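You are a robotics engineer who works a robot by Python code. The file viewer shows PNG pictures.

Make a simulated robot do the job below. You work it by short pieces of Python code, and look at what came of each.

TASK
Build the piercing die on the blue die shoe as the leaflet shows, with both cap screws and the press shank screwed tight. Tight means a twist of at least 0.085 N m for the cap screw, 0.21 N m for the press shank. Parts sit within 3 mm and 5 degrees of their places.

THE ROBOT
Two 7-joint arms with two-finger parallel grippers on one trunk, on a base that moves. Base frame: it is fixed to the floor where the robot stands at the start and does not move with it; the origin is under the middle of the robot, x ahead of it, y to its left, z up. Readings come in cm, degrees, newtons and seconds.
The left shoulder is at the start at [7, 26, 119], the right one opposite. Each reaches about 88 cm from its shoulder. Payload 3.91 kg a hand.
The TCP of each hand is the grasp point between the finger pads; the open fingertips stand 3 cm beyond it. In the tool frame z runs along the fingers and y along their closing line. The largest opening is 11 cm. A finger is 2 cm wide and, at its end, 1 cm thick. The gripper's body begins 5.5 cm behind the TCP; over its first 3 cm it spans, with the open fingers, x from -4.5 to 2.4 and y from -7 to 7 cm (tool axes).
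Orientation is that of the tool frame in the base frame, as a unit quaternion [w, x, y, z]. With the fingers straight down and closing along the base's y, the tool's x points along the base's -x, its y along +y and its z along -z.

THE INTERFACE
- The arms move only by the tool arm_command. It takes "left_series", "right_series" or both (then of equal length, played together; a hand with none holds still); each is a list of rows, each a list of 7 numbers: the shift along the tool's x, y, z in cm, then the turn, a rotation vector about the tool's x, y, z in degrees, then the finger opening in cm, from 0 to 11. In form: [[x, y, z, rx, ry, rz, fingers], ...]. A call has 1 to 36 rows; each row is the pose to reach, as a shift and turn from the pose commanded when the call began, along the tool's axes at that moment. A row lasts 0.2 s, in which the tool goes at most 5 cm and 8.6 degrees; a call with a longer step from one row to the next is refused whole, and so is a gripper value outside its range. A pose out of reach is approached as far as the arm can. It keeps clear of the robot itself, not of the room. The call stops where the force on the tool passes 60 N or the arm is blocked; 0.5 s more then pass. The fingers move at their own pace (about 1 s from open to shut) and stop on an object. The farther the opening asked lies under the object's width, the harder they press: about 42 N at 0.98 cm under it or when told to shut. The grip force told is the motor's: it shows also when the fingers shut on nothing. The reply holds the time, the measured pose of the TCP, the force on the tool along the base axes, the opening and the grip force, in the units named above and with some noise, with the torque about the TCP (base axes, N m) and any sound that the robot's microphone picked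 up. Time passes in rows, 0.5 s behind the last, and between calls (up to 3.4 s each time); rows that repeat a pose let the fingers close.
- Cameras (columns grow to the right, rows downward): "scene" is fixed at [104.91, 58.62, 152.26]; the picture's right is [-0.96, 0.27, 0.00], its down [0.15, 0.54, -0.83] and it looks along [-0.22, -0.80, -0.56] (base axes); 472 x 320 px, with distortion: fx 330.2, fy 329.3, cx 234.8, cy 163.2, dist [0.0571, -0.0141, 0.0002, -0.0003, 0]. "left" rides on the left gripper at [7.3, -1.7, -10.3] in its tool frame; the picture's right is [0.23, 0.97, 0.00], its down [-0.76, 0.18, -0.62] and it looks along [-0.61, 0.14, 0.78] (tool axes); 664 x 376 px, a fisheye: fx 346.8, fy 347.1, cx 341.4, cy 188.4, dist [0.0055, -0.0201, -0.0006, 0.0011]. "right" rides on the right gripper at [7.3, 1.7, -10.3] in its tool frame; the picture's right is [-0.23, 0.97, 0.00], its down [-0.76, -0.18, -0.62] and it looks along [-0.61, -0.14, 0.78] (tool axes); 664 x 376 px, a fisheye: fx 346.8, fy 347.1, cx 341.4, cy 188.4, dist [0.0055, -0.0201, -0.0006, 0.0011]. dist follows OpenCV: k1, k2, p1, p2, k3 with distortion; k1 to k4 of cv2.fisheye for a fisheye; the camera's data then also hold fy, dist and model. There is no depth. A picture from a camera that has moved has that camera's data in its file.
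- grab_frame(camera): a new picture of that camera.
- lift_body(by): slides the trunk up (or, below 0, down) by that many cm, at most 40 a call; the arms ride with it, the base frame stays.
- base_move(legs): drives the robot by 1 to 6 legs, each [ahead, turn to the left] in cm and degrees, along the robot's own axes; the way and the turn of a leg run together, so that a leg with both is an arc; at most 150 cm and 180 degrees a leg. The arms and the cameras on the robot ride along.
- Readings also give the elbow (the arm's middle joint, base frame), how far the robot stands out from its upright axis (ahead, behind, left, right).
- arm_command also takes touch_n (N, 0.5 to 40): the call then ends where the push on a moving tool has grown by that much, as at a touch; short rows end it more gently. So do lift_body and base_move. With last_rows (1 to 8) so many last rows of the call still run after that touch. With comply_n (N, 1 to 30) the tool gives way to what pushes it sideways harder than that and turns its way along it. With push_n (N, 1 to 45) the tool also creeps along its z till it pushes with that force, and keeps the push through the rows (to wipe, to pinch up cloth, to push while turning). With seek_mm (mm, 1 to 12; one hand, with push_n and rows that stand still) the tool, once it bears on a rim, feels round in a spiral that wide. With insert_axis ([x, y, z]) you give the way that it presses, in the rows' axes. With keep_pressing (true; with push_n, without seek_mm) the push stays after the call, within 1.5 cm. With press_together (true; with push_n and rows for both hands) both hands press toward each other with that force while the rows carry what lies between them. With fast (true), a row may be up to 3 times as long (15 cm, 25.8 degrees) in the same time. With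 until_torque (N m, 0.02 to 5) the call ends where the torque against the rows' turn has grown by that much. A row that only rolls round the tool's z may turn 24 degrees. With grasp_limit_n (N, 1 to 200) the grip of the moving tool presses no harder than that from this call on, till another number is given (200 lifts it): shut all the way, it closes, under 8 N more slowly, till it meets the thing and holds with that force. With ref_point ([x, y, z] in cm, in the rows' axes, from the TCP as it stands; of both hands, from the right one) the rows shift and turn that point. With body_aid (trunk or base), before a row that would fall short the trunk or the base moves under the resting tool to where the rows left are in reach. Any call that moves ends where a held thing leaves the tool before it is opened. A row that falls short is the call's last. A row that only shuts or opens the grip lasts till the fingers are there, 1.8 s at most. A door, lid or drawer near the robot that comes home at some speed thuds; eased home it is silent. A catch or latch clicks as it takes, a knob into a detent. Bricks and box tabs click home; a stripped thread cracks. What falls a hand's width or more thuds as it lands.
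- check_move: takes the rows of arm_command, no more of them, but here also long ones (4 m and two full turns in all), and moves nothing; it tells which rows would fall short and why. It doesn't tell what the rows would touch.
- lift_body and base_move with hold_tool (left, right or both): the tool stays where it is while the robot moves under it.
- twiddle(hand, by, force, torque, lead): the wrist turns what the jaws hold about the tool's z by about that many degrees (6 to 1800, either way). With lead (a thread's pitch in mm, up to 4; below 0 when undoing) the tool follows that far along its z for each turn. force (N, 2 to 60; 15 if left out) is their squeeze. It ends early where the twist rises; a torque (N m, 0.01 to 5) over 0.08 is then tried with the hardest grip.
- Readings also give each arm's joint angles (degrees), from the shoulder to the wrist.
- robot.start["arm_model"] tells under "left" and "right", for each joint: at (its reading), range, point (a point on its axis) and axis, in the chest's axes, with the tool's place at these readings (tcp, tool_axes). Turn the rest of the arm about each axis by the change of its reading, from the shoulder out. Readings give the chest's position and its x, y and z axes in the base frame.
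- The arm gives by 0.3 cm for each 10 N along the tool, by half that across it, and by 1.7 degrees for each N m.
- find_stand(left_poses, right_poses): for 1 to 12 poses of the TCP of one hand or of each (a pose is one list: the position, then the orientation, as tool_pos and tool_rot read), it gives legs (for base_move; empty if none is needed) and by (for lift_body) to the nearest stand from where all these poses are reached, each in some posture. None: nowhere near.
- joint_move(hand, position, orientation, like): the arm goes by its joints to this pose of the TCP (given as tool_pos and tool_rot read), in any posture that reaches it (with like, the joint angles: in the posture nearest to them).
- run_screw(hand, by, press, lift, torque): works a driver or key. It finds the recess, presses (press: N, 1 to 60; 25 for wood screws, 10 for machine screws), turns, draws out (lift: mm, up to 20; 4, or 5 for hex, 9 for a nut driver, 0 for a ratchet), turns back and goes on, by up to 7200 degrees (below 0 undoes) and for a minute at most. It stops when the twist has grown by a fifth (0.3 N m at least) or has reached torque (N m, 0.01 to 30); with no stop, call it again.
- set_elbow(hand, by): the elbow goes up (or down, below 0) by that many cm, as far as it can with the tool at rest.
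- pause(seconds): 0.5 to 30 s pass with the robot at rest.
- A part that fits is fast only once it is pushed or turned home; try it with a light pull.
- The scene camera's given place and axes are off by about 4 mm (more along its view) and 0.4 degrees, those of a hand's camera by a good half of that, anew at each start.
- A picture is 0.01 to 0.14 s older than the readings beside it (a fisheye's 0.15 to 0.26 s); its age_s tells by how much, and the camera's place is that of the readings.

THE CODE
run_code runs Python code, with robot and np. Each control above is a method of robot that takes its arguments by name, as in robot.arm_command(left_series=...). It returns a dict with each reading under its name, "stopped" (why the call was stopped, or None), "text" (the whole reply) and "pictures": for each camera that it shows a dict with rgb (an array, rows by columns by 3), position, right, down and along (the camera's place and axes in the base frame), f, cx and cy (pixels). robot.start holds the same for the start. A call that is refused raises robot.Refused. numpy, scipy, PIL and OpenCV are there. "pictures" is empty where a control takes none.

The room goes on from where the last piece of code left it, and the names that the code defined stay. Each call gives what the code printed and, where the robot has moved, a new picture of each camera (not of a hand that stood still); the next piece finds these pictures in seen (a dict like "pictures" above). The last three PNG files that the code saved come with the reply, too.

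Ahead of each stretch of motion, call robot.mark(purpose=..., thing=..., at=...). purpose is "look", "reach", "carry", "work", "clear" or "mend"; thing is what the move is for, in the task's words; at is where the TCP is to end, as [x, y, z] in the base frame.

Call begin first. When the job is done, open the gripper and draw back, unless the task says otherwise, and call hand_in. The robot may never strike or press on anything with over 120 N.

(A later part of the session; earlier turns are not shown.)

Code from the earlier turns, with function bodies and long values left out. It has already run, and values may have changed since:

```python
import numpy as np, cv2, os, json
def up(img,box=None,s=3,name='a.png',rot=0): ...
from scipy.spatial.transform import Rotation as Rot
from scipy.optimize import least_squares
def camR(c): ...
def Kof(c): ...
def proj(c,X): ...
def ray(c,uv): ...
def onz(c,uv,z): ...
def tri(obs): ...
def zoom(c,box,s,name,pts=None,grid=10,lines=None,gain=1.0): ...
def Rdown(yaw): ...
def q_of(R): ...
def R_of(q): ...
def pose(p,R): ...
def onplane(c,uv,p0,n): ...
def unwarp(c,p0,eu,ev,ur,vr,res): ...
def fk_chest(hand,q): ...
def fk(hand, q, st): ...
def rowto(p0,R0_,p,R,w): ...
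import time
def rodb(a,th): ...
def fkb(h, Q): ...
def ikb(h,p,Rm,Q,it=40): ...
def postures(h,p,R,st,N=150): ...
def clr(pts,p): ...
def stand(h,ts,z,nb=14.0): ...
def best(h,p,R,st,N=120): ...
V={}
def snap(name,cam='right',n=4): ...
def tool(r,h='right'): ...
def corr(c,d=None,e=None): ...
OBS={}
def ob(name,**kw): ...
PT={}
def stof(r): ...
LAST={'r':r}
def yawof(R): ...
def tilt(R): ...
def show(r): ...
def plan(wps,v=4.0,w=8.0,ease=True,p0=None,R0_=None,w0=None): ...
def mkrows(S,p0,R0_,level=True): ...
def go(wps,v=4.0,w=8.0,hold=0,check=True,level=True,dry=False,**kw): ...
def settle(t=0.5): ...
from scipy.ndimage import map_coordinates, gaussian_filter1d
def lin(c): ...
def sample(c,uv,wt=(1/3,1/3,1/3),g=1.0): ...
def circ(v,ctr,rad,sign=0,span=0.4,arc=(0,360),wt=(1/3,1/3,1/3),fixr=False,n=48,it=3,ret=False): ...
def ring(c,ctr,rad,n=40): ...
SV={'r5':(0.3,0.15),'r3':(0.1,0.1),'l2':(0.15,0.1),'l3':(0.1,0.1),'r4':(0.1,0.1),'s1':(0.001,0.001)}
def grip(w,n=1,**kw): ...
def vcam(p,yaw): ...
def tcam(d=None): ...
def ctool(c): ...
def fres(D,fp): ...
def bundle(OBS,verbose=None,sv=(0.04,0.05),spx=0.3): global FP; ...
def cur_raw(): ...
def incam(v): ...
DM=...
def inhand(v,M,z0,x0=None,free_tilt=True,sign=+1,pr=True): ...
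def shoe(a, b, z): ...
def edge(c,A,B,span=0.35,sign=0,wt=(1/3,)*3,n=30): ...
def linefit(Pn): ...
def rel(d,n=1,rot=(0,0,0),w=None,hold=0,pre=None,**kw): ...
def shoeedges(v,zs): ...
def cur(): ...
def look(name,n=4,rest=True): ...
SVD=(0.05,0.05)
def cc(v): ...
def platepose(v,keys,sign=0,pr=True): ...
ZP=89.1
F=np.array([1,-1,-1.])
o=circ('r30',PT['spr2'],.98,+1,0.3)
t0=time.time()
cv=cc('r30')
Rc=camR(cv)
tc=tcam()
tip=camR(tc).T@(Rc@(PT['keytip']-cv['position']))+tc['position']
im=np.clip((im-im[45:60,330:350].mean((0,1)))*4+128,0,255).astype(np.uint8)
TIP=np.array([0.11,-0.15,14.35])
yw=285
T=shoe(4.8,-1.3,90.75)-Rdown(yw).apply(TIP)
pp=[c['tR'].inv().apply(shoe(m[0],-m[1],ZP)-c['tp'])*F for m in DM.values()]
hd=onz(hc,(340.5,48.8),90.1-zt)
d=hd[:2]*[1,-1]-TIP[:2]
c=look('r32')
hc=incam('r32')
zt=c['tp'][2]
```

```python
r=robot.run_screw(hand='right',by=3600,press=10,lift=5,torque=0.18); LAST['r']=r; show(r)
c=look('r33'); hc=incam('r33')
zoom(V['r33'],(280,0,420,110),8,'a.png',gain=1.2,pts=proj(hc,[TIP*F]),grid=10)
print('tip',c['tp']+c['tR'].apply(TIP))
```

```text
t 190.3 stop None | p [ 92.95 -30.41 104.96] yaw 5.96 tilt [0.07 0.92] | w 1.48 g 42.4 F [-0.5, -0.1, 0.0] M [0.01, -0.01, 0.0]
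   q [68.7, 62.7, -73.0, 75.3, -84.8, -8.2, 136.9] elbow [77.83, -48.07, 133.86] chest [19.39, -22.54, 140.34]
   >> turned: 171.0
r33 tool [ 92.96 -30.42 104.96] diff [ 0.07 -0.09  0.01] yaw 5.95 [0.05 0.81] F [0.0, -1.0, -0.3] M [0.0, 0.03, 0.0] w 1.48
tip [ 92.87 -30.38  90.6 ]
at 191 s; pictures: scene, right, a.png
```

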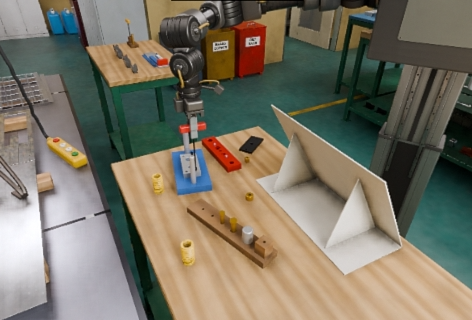

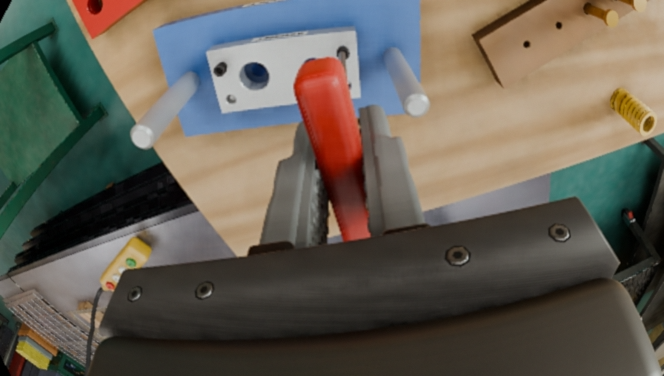

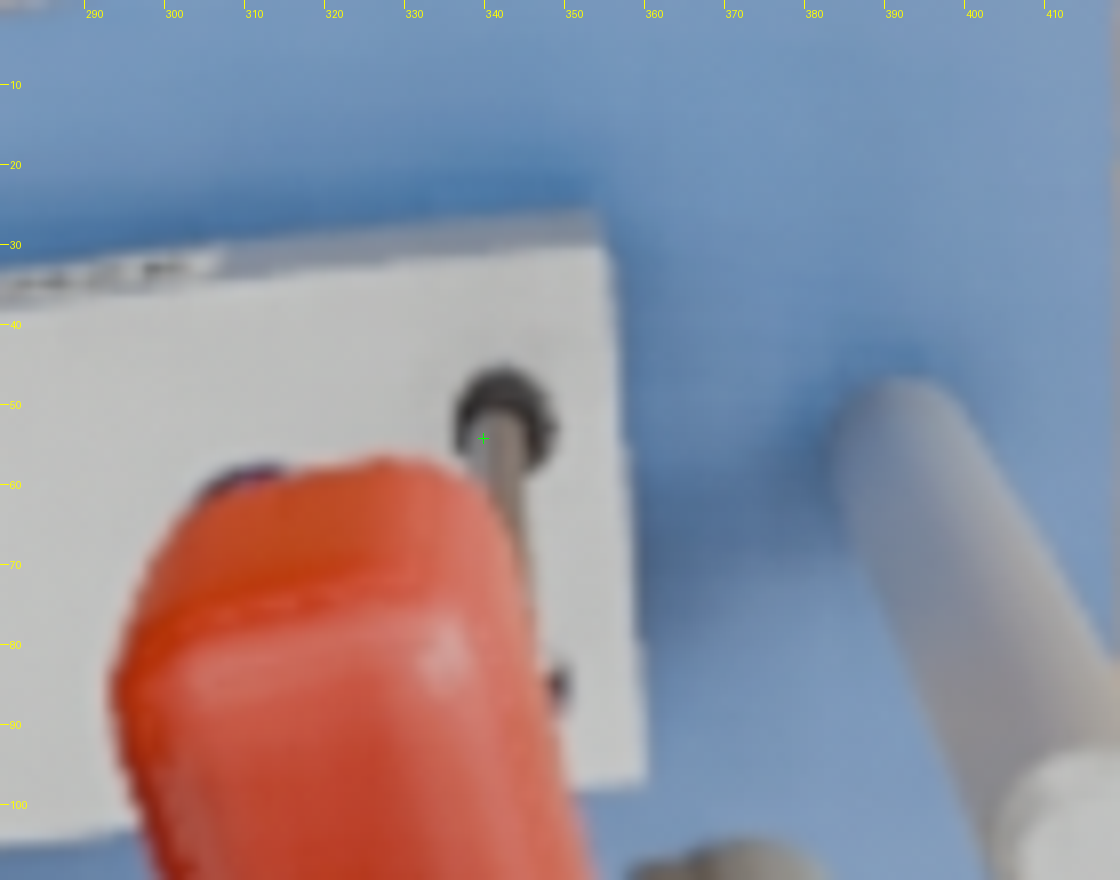

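```python
print(r['text']); print({k:v for k,v in r.items() if k not in ('text','pictures') and not k.startswith(('left','right'))})
zoom(V['r33'],(130,0,450,160),4,'a.png',pts=proj(corr(c),[shoe(-4.8,-1.3,90.1),shoe(4.8,-1.3,90.1),shoe(-4.8,1.7,ZP),shoe(-2.4,0,ZP),PT['post1top'],PT['post2top']]),grid=20)
zoom(V['r33'],(320,30,365,70),24,'b.png',gain=1.2,pts=proj(hc,[TIP*F]),grid=5)
```

```text
clock: 190.3
left_tool_pos: [48.35, 21.59, 133.58]
left_tool_rot: [-0.001, -0.36, 0.933, -0.001]
left_force: [0.4, -0.1, 0.5]
left_moment: [0.0, -0.01, 0.03]
left_width: 11.03
left_grip_force: 0.1
left_joint angles: [122.3, 17.0, -102.0, 96.6, -84.6, 30.6, 167.8]
left_elbow: [24.72, 28.77, 159.6]
right_tool_pos: [92.95, -30.41, 104.96]
right_tool_rot: [0.001, -0.052, 0.999, 0.008]
right_force: [-0.5, -0.1, 0.0]
right_moment: [0.01, -0.01, 0.0]
right_width: 1.48
right_grip_force: 42.4
right_joint angles: [68.7, 62.7, -73.0, 75.3, -84.8, -8.2, 136.9]
right_elbow: [77.83, -48.07, 133.86]
trunk travel left (down, up): [-91.3, 2.7]
robot x, y, heading: [18.92, -22.46, 42.1]
stands out: [56.0, 28.4, 40.7, 65.4]
chest position: [19.39, -22.54, 140.34]
chest axes: [[0.7415, 0.671, -0.0004], [-0.671, 0.7415, 0.0005], [0.0007, -0.0001, 1.0]]
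turned: 171.0
{'stopped': None, 'clock': 190.3, 'trunk travel left (down, up)': [-91.3, 2.7], 'robot x, y, heading': [18.92, -22.46, 42.1], 'stands out': [56.0, 28.4, 40.7, 65.4], 'chest position': [19.39, -22.54, 140.34], 'chest axes': [[0.7415, 0.671, -0.0004], [-0.671, 0.7415, 0.0005], [0.0007, -0.0001, 1.0]], 'turned': 171.0}
at 191 s; pictures: a.png, b.png
```

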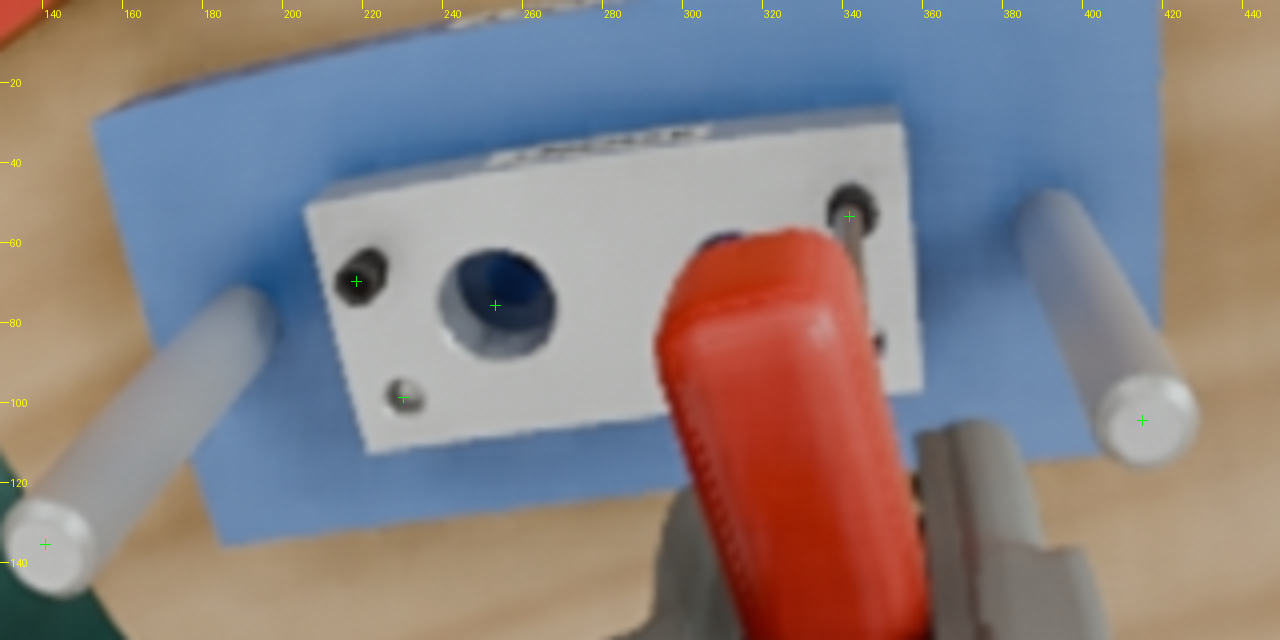

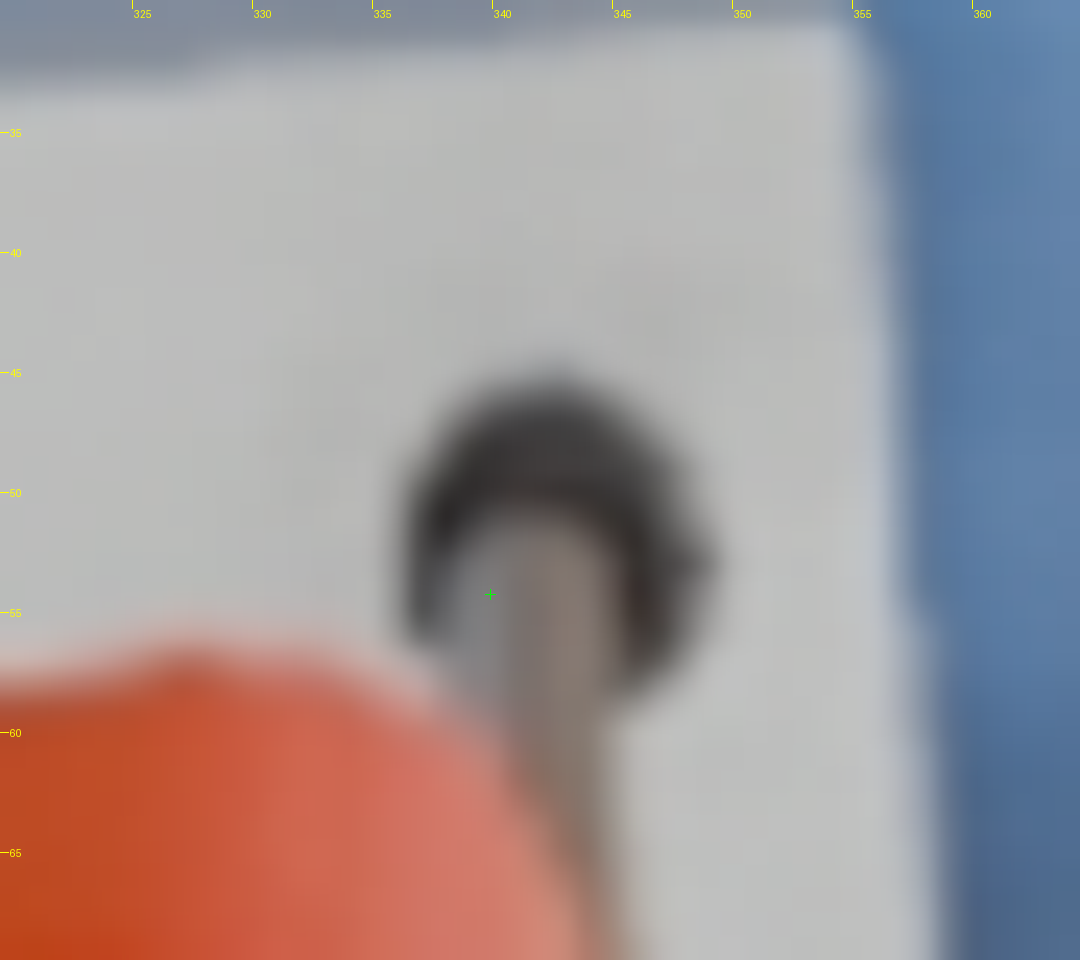

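```python
TIP=np.array([0.09,-0.05,14.35])
r=robot.lift_body(by=2.2,hold_tool='right'); LAST['r']=r; show(r)
rows=[[0,0,-0.3,0,0,0,0]]+[[0,0,-0.3,0,0,-a,0] for a in np.linspace(0,240,12)[1:]]
print(robot.check_move(right_series=rows)['text'])
try:
    r=robot.arm_command(right_series=rows); LAST['r']=r; show(r)
except robot.Refused as e: print('refused',e)
```

```text
t 191.8 stop None | p [ 93.   -30.38 104.83] yaw 6.07 tilt [0.07 0.81] | w 1.48 g 41.8 F [-1.4, 0.9, -1.2] M [-0.02, -0.03, 0.0]
   q [68.4, 62.1, -76.9, 74.0, -80.6, -7.3, 136.2] elbow [77.5, -48.27, 135.84] chest [19.42, -22.43, 142.23]
every row is in reach
t 194.8 stop None | p [ 93.   -30.32 105.29] yaw -114.34 tilt [0.04 0.57] | w 1.48 g 42.0 F [-0.3, 0.0, -1.4] M [0.01, -0.02, -0.02]
   q [93.7, 60.3, -121.6, 79.6, -61.8, 7.0, -93.0] elbow [78.95, -46.31, 142.28] chest [19.27, -22.55, 142.55]
   >> right joints allow a turn about the tool's z of: [270.0, -80.0]
at 195 s; pictures: scene, right, left
```

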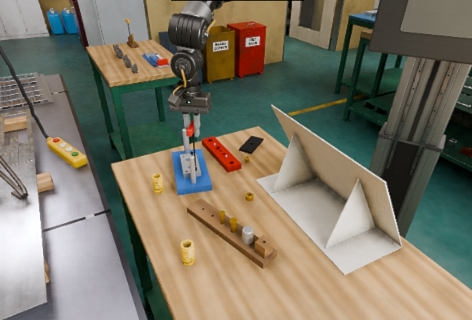

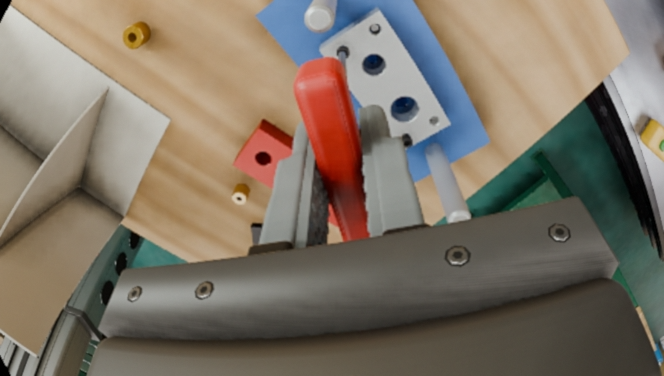

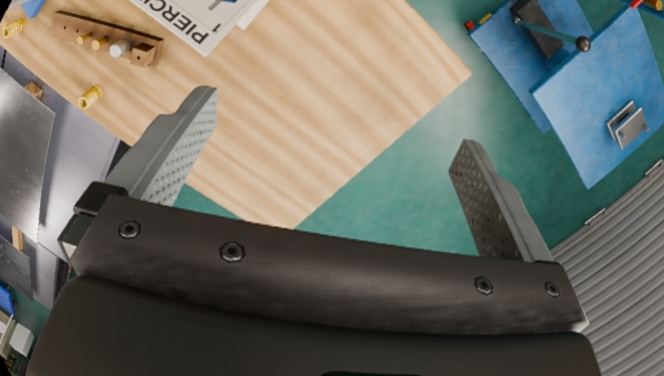

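```python
def headfit(v,a,zh,name='a.png'):
    c=V[v]; hc=incam(v); g=c['tR'].inv().apply(shoe(a,-1.3,zh)-c['tp'])*F
    # silhouette of the head's two sides and near edge
    hs=[]
    o1=circ(hc,g,.47,+1,0.35,arc=(70,125),fixr=True,n=10,it=1); o2=circ(hc,g,.47,+1,0.35,arc=(235,290),fixr=True,n=10,it=1)
    o3=circ(hc,g+[0,0,-0.5],.47,+1,0.45,arc=(-60,60),fixr=True,n=20,it=1)
    E1=onz(hc,o1[4],g[2]); E2=onz(hc,o2[4],g[2]); E3=onz(hc,o3[4],g[2]-0.5)
    s=least_squares(lambda x:np.r_[np.linalg.norm(np.r_[E1,E2,E3][:,:2]-x[:2],axis=1)-x[2],(x[2]-.47)*1],[g[0],g[1],.47],loss='cauchy',f_scale=.03)
    h=np.r_[s.x[:2],g[2]]; print('head in hand',h,'r %.2f'%s.x[2],'prior',g,'tip',TIP*F)
    u,v_=proj(hc,h); zoom(c,(int(u)-22,int(v_)-20,int(u)+23,int(v_)+20),20,name,gain=1.2,pts=proj(hc,[TIP*F]),lines=[ring(hc,h,s.x[2])],grid=5)
    return h
c=look('r34'); W=platepose('r34',['die_big','die_small','die_d1','die_d2']); print('hole',W(4.8,-1.3,1.0))
h=headfit('r34',4.8,90.1)
```

```text
r34 tool [ 92.96 -30.39 105.26] diff [-0.04 -0.1  -0.09] yaw -114.26 [-0.04  0.6 ] F [-1.0, -0.1, -0.2] M [0.0, 0.05, -0.01] w 1.48
r34 plate [ -3.98  -3.02 -16.09  22.15] prior [ -3.96  -3.06 -16.11  22.16] res [[-0.1, -0.1], [0.0, -0.1], [0.0, 0.3], [0.0, 0.0]] r [np.float64(1.19), np.float64(0.91), np.float64(0.44), np.float64(0.41)]
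hole [ -0.01  -0.   -15.14]
head in hand [ -0.02  -0.01 -15.17] r 0.47 prior [  0.01  -0.04 -15.17] tip [  0.09   0.05 -14.35]
at 195 s; pictures: scene, a.png
```

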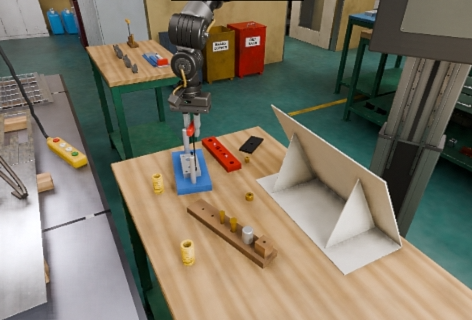

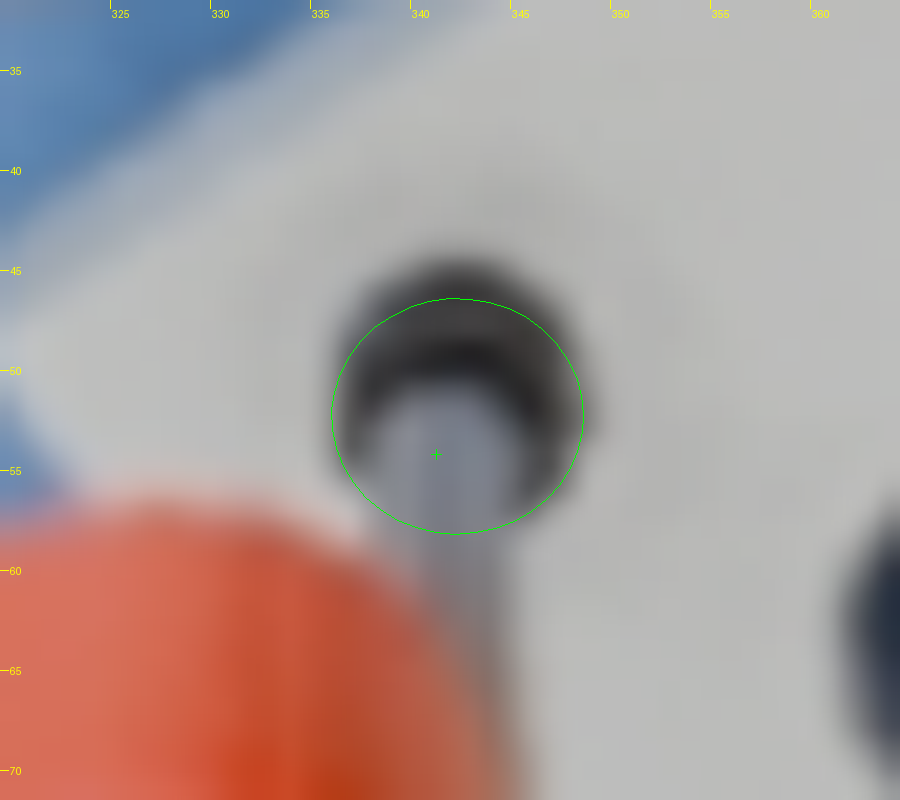

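```python
def aim(h,dz=0.0,gain=0.9,roll=0):
    """shift the tip over hand-frame point h and level the tool about the tip"""
    p,R=cur(); d=np.r_[(h[:2]*[1,-1]-TIP[:2])*gain,dz]
    rv=(R.inv()*Rdown(yawof(R))).as_rotvec(degrees=True); Rr=Rot.from_rotvec(rv,degrees=True)
    sh=TIP+d-Rr.apply(TIP); print('aim',d,rv,sh)
    return rel(sh,1,rot=rv,hold=1)
aim(h,0.2)
r=robot.run_screw(hand='right',by=3600,press=10,lift=5,torque=0.18); LAST['r']=r; show(r)
c=look('r35'); print('tip',c['tp']+c['tR'].apply(TIP)); h=headfit('r35',4.8,90.0)
```

```text
aim [-0.1   0.05  0.2 ] [-0.29 -0.53  0.  ] [ 0.03 -0.02  0.2 ]
t 196.0 stop None | p [ 92.97 -30.34 105.07] yaw -114.34 tilt [-0.12  0.19] | w 1.48 g 42.2 F [-0.2, -0.1, 0.2] M [0.04, -0.02, 0.0]
   q [93.5, 59.9, -121.7, 79.1, -62.0, 7.1, -93.1] elbow [78.79, -46.06, 142.33] chest [19.3, -22.54, 142.54]
   >> right joints allow a turn about the tool's z of: [270.0, -80.0]
t 260.1 stop None | p [ 92.79 -30.36 104.81] yaw 8.15 tilt [0.21 0.24] | w 1.48 g 42.1 F [0.5, -0.3, 0.3] M [0.0, -0.01, -0.03]
   q [65.6, 61.5, -73.2, 73.6, -81.6, -9.6, 133.6] elbow [77.7, -47.56, 135.03] chest [19.37, -22.38, 142.78]
   >> turned: 311.0
r35 tool [ 92.94 -30.39 104.79] diff [-0.03  0.02 -0.07] yaw 8.28 [0.36 0.4 ] F [-0.1, -0.8, 0.0] M [0.0, 0.0, 0.0] w 1.48
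tip [ 92.95 -30.36  90.44]
head in hand [  0.    -0.05 -14.79] r 0.47 prior [  0.04  -0.06 -14.79] tip [  0.09   0.05 -14.35]
at 261 s; pictures: scene, right, a.png
```

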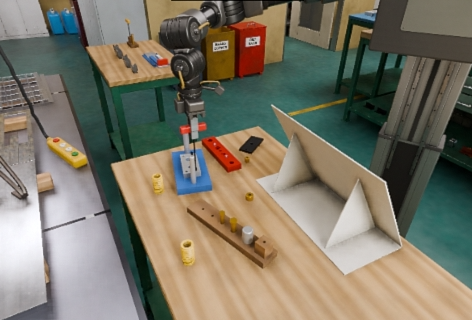

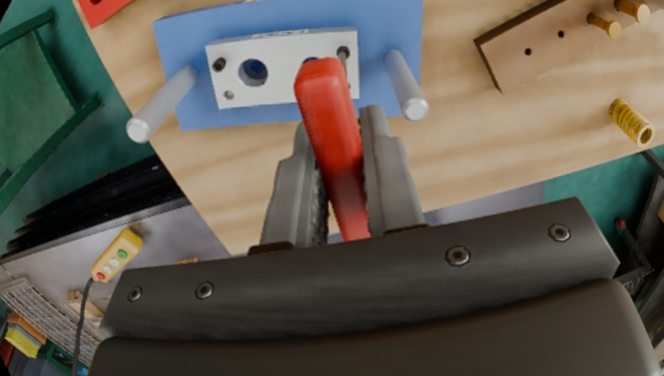

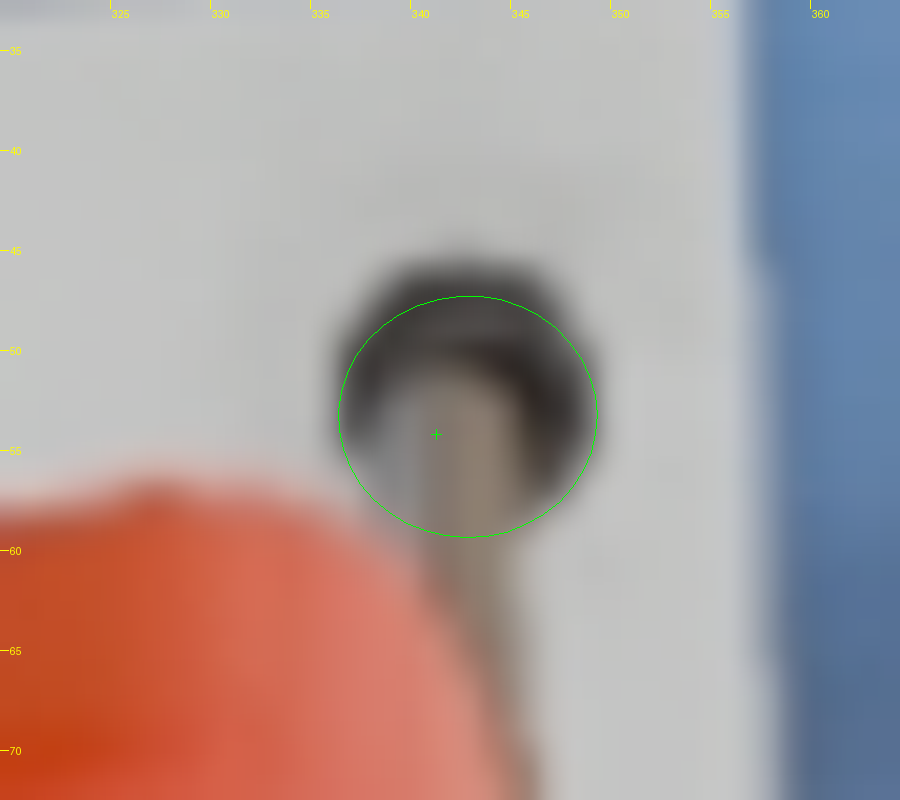

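```python
TIP=np.array([0.07,-0.03,14.35])
def rollback(a=240,up=0.0):
    rows=([[0,0,-up,0,0,0,0]] if up else [])+[[0,0,-up,0,0,-float(b),0] for b in np.linspace(0,a,int(np.ceil(a/23))+1)[1:]]
    r=robot.arm_command(right_series=rows); LAST['r']=r; show(r); return r
rollback(240)
c=look('r36'); h=headfit('r36',4.8,90.0)
d=(h[:2]*[1,-1]-TIP[:2])*0.9
rows=[[d[0],d[1],0.12*(i+1),0,0,0,0] for i in range(12)]
r=robot.arm_command(right_series=rows,touch_n=5); LAST['r']=r; show(r)
c=look('r37'); print('tip',c['tp']+c['tR'].apply(TIP)); h=headfit('r37',4.8,90.0,'b.png')
```

```text
t 263.4 stop None | p [ 93.02 -30.22 104.75] yaw -111.60 tilt [0.28 0.19] | w 1.48 g 42.1 F [0.8, 0.1, -1.5] M [0.0, 0.0, -0.01]
   q [90.8, 60.3, -117.6, 78.6, -63.4, 5.4, -96.6] elbow [78.66, -45.94, 141.44] chest [19.35, -22.37, 142.68]
   >> right joints allow a turn about the tool's z of: [280.0, -80.0]
r36 tool [ 93.07 -30.18 104.78] diff [0.06 0.06 0.03] yaw -111.78 [0.29 0.17] F [-1.4, 1.8, -0.2] M [-0.02, -0.01, 0.0] w 1.48
head in hand [ -0.08   0.08 -14.78] r 0.48 prior [ -0.15   0.11 -14.78] tip [  0.07   0.03 -14.35]
t 266.2 stop stopped in row 9 (right hand): the force on the tool changed by as much as was asked; the commanded pose now lies on the row's line, as far along as the tool got | p [ 92.87 -30.2  104.11] yaw -111.86 tilt [0.47 0.32] | w 1.48 g 42.4 F [-0.4, 0.1, 0.8] M [-0.01, 0.0, 0.0]
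   q [89.9, 60.5, -117.4, 78.9, -62.5, 4.8, -96.4] elbow [78.59, -46.32, 141.29] chest [19.35, -22.41, 142.68]
   >> right joints allow a turn about the tool's z of: [280.0, -80.0]
   >> stopped in row 9 (right hand): the force on the tool changed by as much as was asked; the commanded pose now lies on the row's line, as far along as the tool got
r37 tool [ 92.83 -30.34 104.19] diff [ 0.13 -0.    0.05] yaw -111.84 [0.7  0.31] F [1.4, 0.7, 0.9] M [0.09, -0.1, -0.04] w 1.48
tip [ 93.   -30.19  89.85]
head in hand [  0.06   0.02 -14.2 ] r 0.45 prior [  0.02   0.02 -14.2 ] tip [  0.07   0.03 -14.35]
at 267 s; pictures: scene, right, a.png, b.png
```

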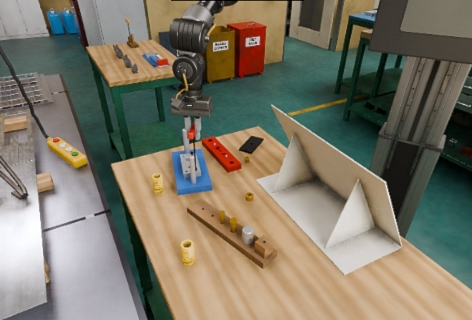

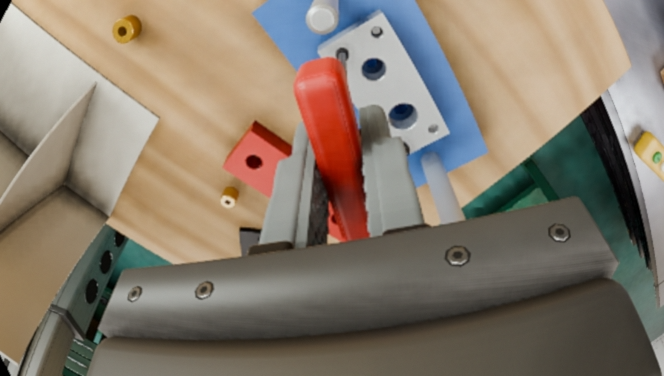

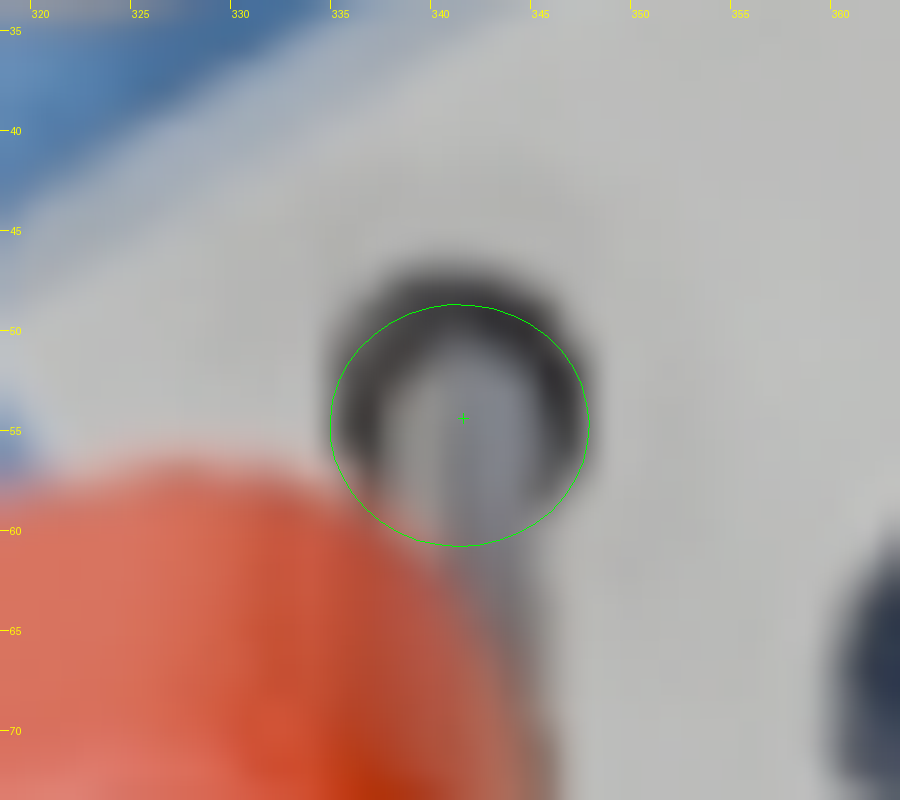

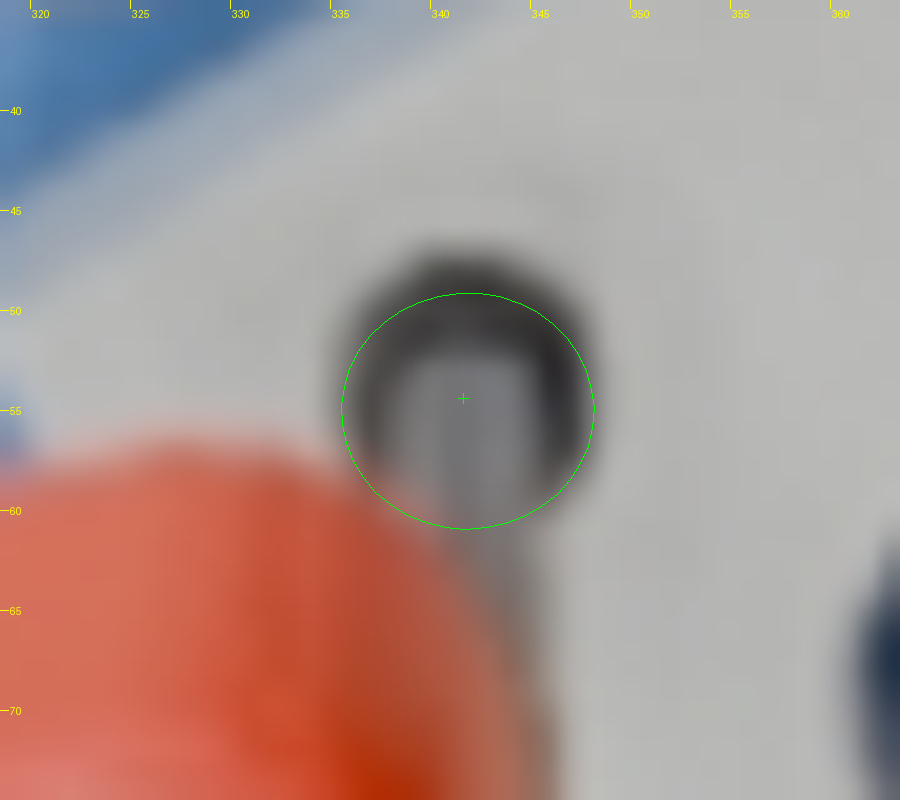

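```python
def stroke(a=240,step=15,push=8,tq=0.18):
    n=int(np.ceil(a/step)); rows=[[0,0,0,0,0,float(b),0] for b in np.linspace(0,a,n+1)[1:]]
    r=robot.arm_command(right_series=rows,push_n=push,until_torque=tq); LAST['r']=r; show(r)
    p,R=cur(); print('   tip',p+R.apply(TIP)); return r
r=stroke(240)
c=look('r38'); print('tip',c['tp']+c['tR'].apply(TIP)); h=headfit('r38',4.8,90.1,'b.png')
```

```text
t 270.5 stop None | p [ 92.79 -30.22 104.18] yaw 8.38 tilt [0.68 0.16] | w 1.48 g 41.6 F [1.3, 1.0, 7.2] M [0.05, -0.12, -0.02]
   q [66.3, 61.3, -75.5, 73.7, -80.0, -9.3, 133.9] elbow [77.6, -47.72, 134.94] chest [19.26, -22.42, 142.62]
   >> right joints allow a turn about the tool's z of: [40.0, -320.0]
   tip [ 92.95 -30.18  89.73]
r38 tool [ 92.82 -30.2  104.09] diff [ 0.09  0.09 -0.19] yaw 8.42 [0.78 0.27] F [0.3, 0.0, 6.7] M [0.01, -0.14, 0.02] w 1.48
tip [ 92.95 -30.17  89.74]
head in hand [  0.11   0.01 -13.99] r 0.45 prior [  0.04   0.1  -13.99] tip [  0.07   0.03 -14.35]
at 271 s; pictures: scene, right, b.png
```

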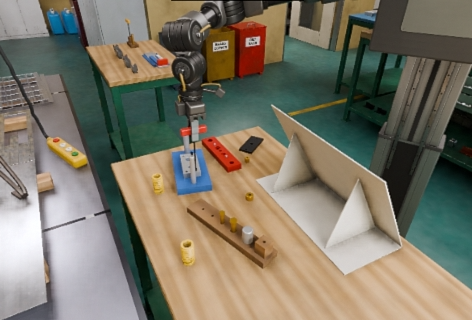

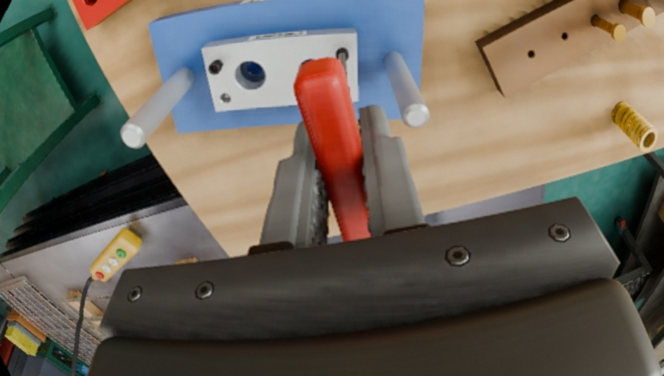

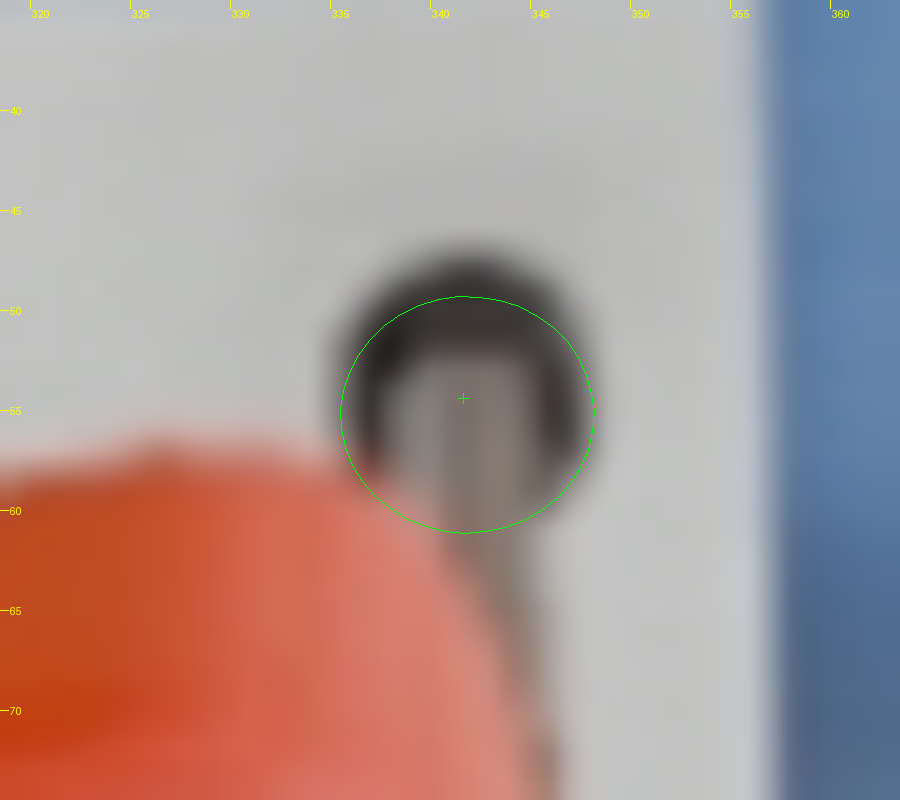

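```python
import io,contextlib
def quiet(f,*a,**k):
    with contextlib.redirect_stdout(io.StringIO()): return f(*a,**k)
def tipedge(v):
    vs=np.linspace(48.5,56,76); uv=np.stack(np.meshgrid([340.5,341.5,342.5],vs),-1); I=sample(V[v],uv).mean(1)
    G=gaussian_filter1d(I,2,order=1,mode='nearest'); w=(G-0.6*G.max()).clip(0); return (w*vs).sum()/w.sum()
print([round(tipedge(v),2) for v in('r34','r35','r36','r37','r38')])
NV=[100]
def qlook():
    NV[0]+=1; n='k%d'%NV[0]; quiet(look,n); return n
def back(a,up=0.95):
    p,R=cur(); rv=(R.inv()*Rdown(yawof(R))).as_rotvec(degrees=True); Rr=Rot.from_rotvec(rv,degrees=True); sh=TIP+[0,0,-up]-Rr.apply(TIP)
    rows=[[0,0,-up*.6,0,0,0,0],[*sh,*rv,0]]
    for b in np.linspace(0,a,int(np.ceil(a/23))+1)[1:]:
        Rb=Rr*Rot.from_euler('z',-b,degrees=True); v=Rb.as_rotvec(degrees=True)
        if b>180: v=v*(1-360/np.linalg.norm(v)) if v[2]>0 else v
        rows.append([*sh,*v,0])
    rows=[[float(x) for x in r_] for r_ in rows]
    r=robot.arm_command(right_series=rows); LAST['r']=r
    if r['stopped']: show(r)
    return r
def seat(a,zh):
    n=qlook(); h=quiet(headfit,n,a,zh,'a.png'); d=(h[:2]*[1,-1]-TIP[:2])*0.9; z0=V[n]['tp'][2]-TIP[2]
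    rows=[[d[0],d[1],0.1,0,0,0,0]]+[[d[0],d[1],0.1+0.14*(i+1),0,0,0,0] for i in range(12)]
    r=robot.arm_command(right_series=rows,touch_n=5); LAST['r']=r
    n=qlook(); h2=quiet(headfit,n,a,zh,'b.png'); e=tipedge(n); z=V[n]['tp'][2]-TIP[2]
    print('seat: from %.2f shift'%z0,d,'-> tip z %.2f'%z,'edge %.2f'%e,'head off',h2[:2]*[1,-1]-TIP[:2],'touch',bool(r['stopped']),'F',LAST['r']['right_force'],'j7',r['right_joint angles'][6])
    return z,e,h2[:2]*[1,-1]-TIP[:2]
def stroke(a=300,step=15,push=8,tq=0.18):
    y0=yawof(cur()[1]); n=int(np.ceil(a/step)); rows=[[0,0,0,0,0,float(b),0] for b in np.linspace(0,a,n+1)[1:]]
    r=robot.arm_command(right_series=rows,push_n=push,until_torque=tq); LAST['r']=r
    p,R=cur(); turned=(y0-yawof(R)+20)%360-20
    print('stroke: turned %.0f'%turned,'tip',p+R.apply(TIP),'F',r['right_force'],'M',r['right_moment'],'q',r['right_joint angles'][4],r['right_joint angles'][6],'stop',r['stopped'])
    for l in r['text'].split('\n'):
        if 'sound' in l or 'heard' in l or 'short' in l: print('   >>',l)
    return r,turned
try:
    back(300); z,e,off=seat(4.8,90.05)
    if e>51.6: r,tn=stroke(300)
except robot.Refused as ex: print('refused',ex)
```

```text
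[np.float64(50.92), np.float64(51.29), np.float64(50.98), np.float64(52.31), np.float64(52.33)]
seat: from 90.29 shift [-0.   0.1] -> tip z 89.69 edge 52.22 head off [0.06 0.03] touch True F [-0.7, -0.1, 1.0] j7 -154.3
stroke: turned 300 tip [ 92.97 -30.23  89.64] F [0.0, -1.3, 5.3] M [-0.06, -0.08, 0.02] q -81.8 131.5 stop None
at 282 s; pictures: scene, a.png, b.png
```

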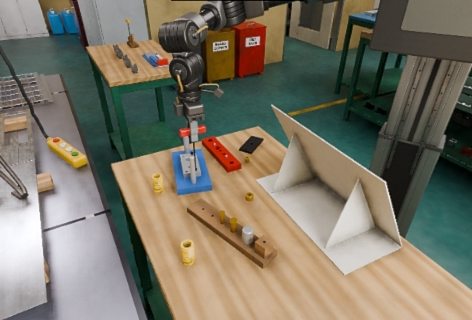

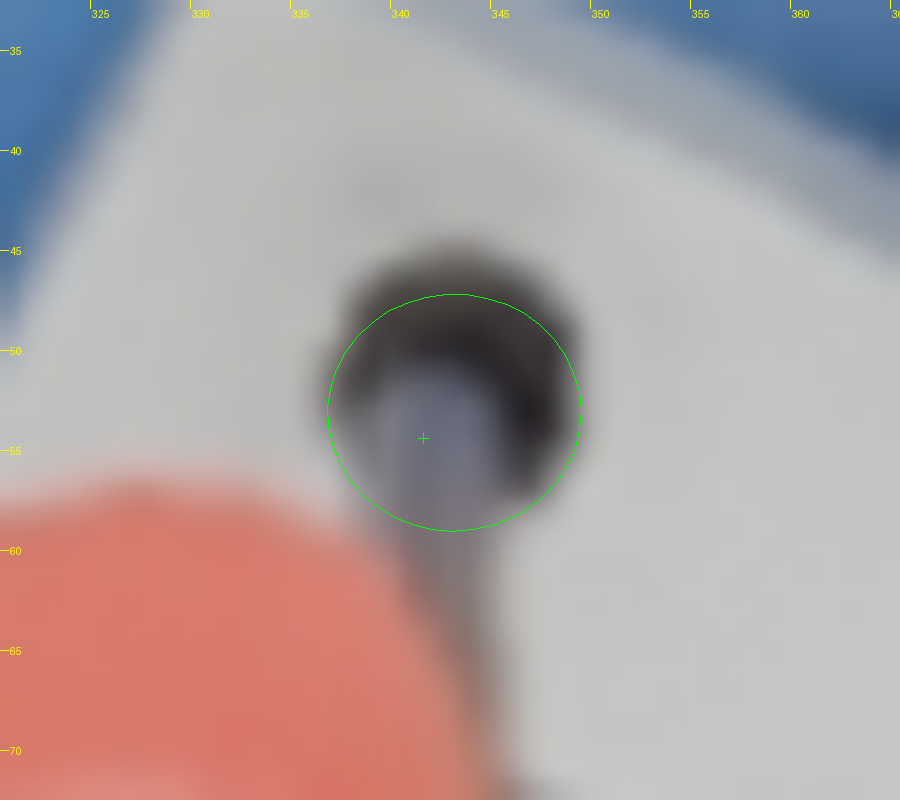

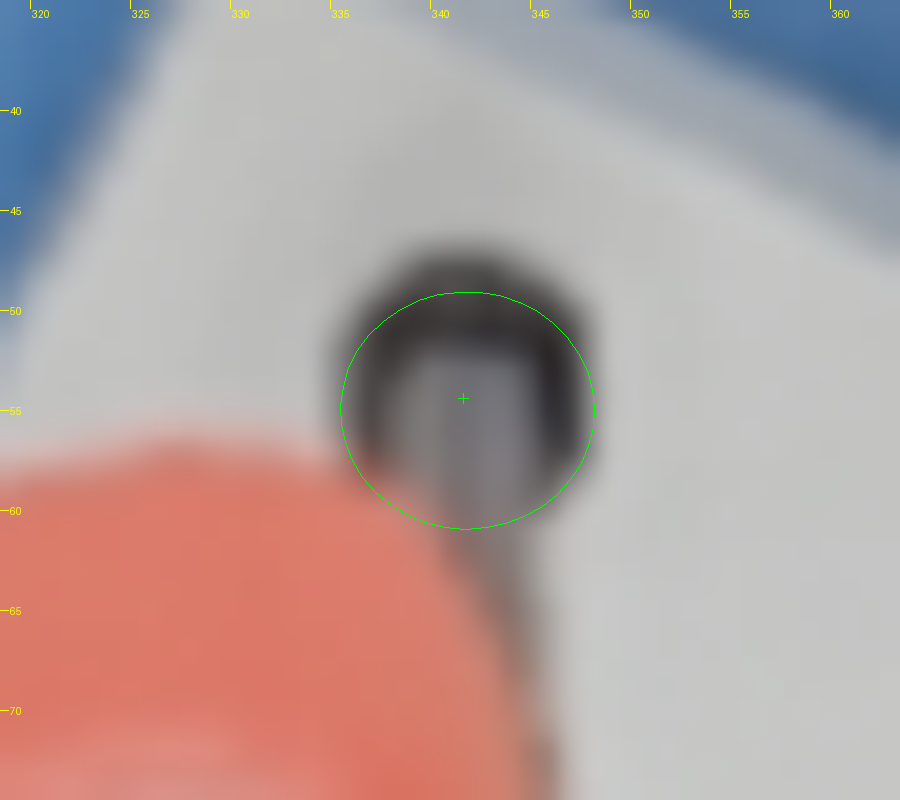

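```python
def cycles(a,zh,n,step=10,tq=0.12):
    for i in range(n):
        back(300); z,e,off=seat(a,zh)
        if e<51.6 or np.abs(off).max()>0.2: print('not seated'); return False
        r,tn=stroke(300,step,8,tq); zh=min(zh,z+0.35-0.07)
        if r['stopped']: return True
    return False
done=cycles(4.8,89.98,3)
```

```text
seat: from 90.27 shift [ 0.03 -0.02] -> tip z 89.52 edge 52.37 head off [0.06 0.03] touch True F [0.6, -1.2, 0.5] j7 -153.9
stroke: turned 266 tip [ 93.02 -30.23  89.49] F [0.4, 0.8, 0.8] M [0.03, 0.01, -0.02] q -79.6 99.0 stop stopped in row 29 (right hand): the torque grew by the amount asked; the commanded pose is now the measured one
at 295 s; pictures: scene, right, a.png, b.png
```

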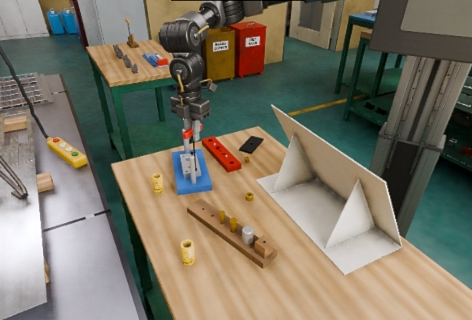

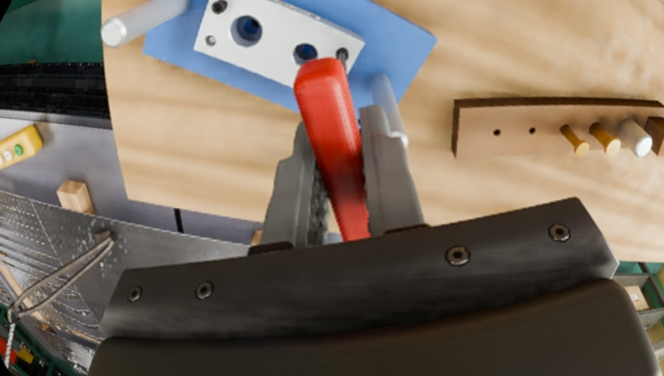

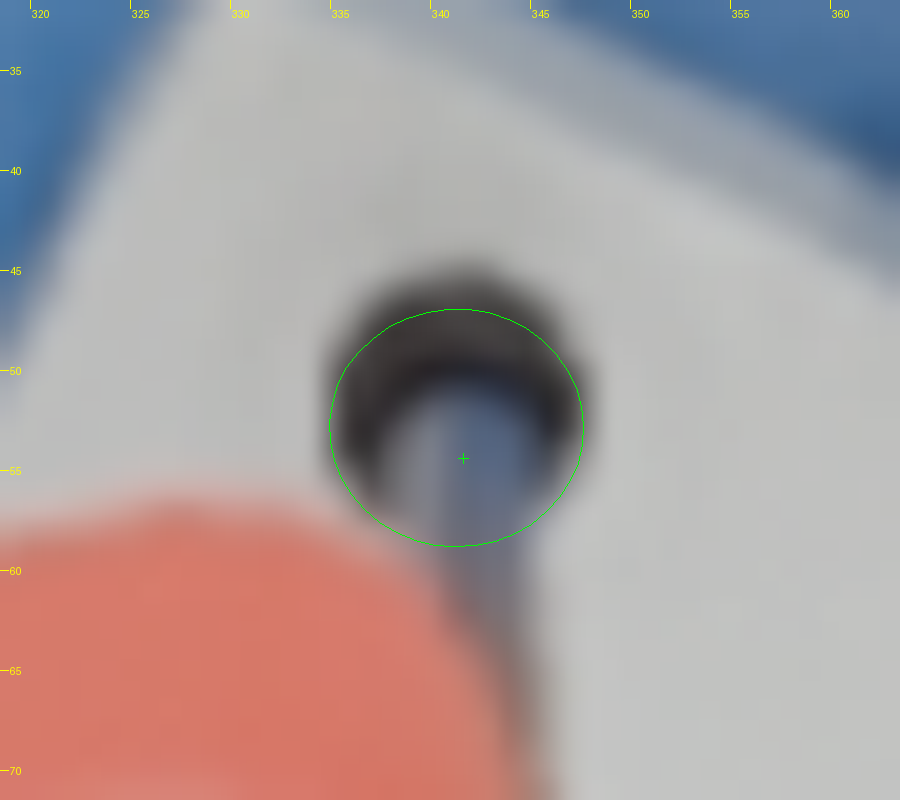

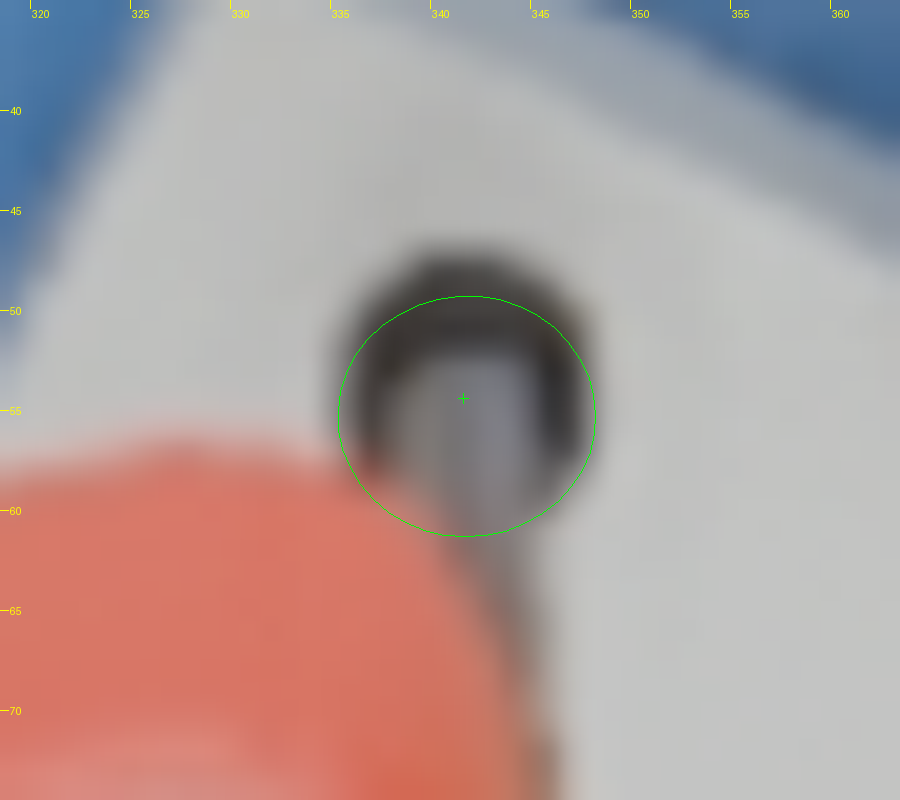

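```python
def snug(target=0.16,step=1.5,nmax=25,push=6):
    y0=yawof(cur()[1])
    for i in range(nmax):
        rows=[[0,0,0,0,0,step/2,0],[0,0,0,0,0,step,0]]+[[0,0,0,0,0,step,0]]*2
        r=robot.arm_command(right_series=rows,push_n=push) if push else robot.arm_command(right_series=rows)
        LAST['r']=r; p,R=cur(); m=r['right_moment'][2]
        print(i,'turned %.1f'%((y0-yawof(R)+180)%360-180),'M',r['right_moment'],'F',r['right_force'],'z %.2f'%p[2],'w',r['right_width'],r['stopped'],[l for l in r['text'].split('\n') if 'sound' in l or 'hear' in l])
        if m>=target or r['stopped']: break
    return m
m=snug(0.16,1.5,8)
```

```text
0 turned 1.5 M [-0.04, -0.01, 0.03] F [0.8, 0.1, 6.5] z 103.88 w 1.48 None []
1 turned 2.8 M [-0.09, 0.03, 0.0] F [0.3, -1.7, 7.9] z 103.92 w 1.48 None []
2 turned 4.3 M [0.02, 0.07, 0.03] F [-0.1, 0.2, 5.3] z 103.92 w 1.48 None []
3 turned 5.8 M [-0.1, 0.03, 0.01] F [-0.3, -0.3, 5.6] z 103.86 w 1.48 None []
4 turned 7.3 M [-0.07, 0.15, 0.01] F [-0.8, -1.2, 5.4] z 103.95 w 1.48 None []
5 turned 8.6 M [-0.08, 0.05, 0.1] F [0.2, -0.2, 4.5] z 103.91 w 1.48 None []
6 turned 9.7 M [-0.06, 0.05, 0.17] F [0.6, -0.8, 5.2] z 103.91 w 1.48 None []
at 303 s; pictures: scene, right
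```

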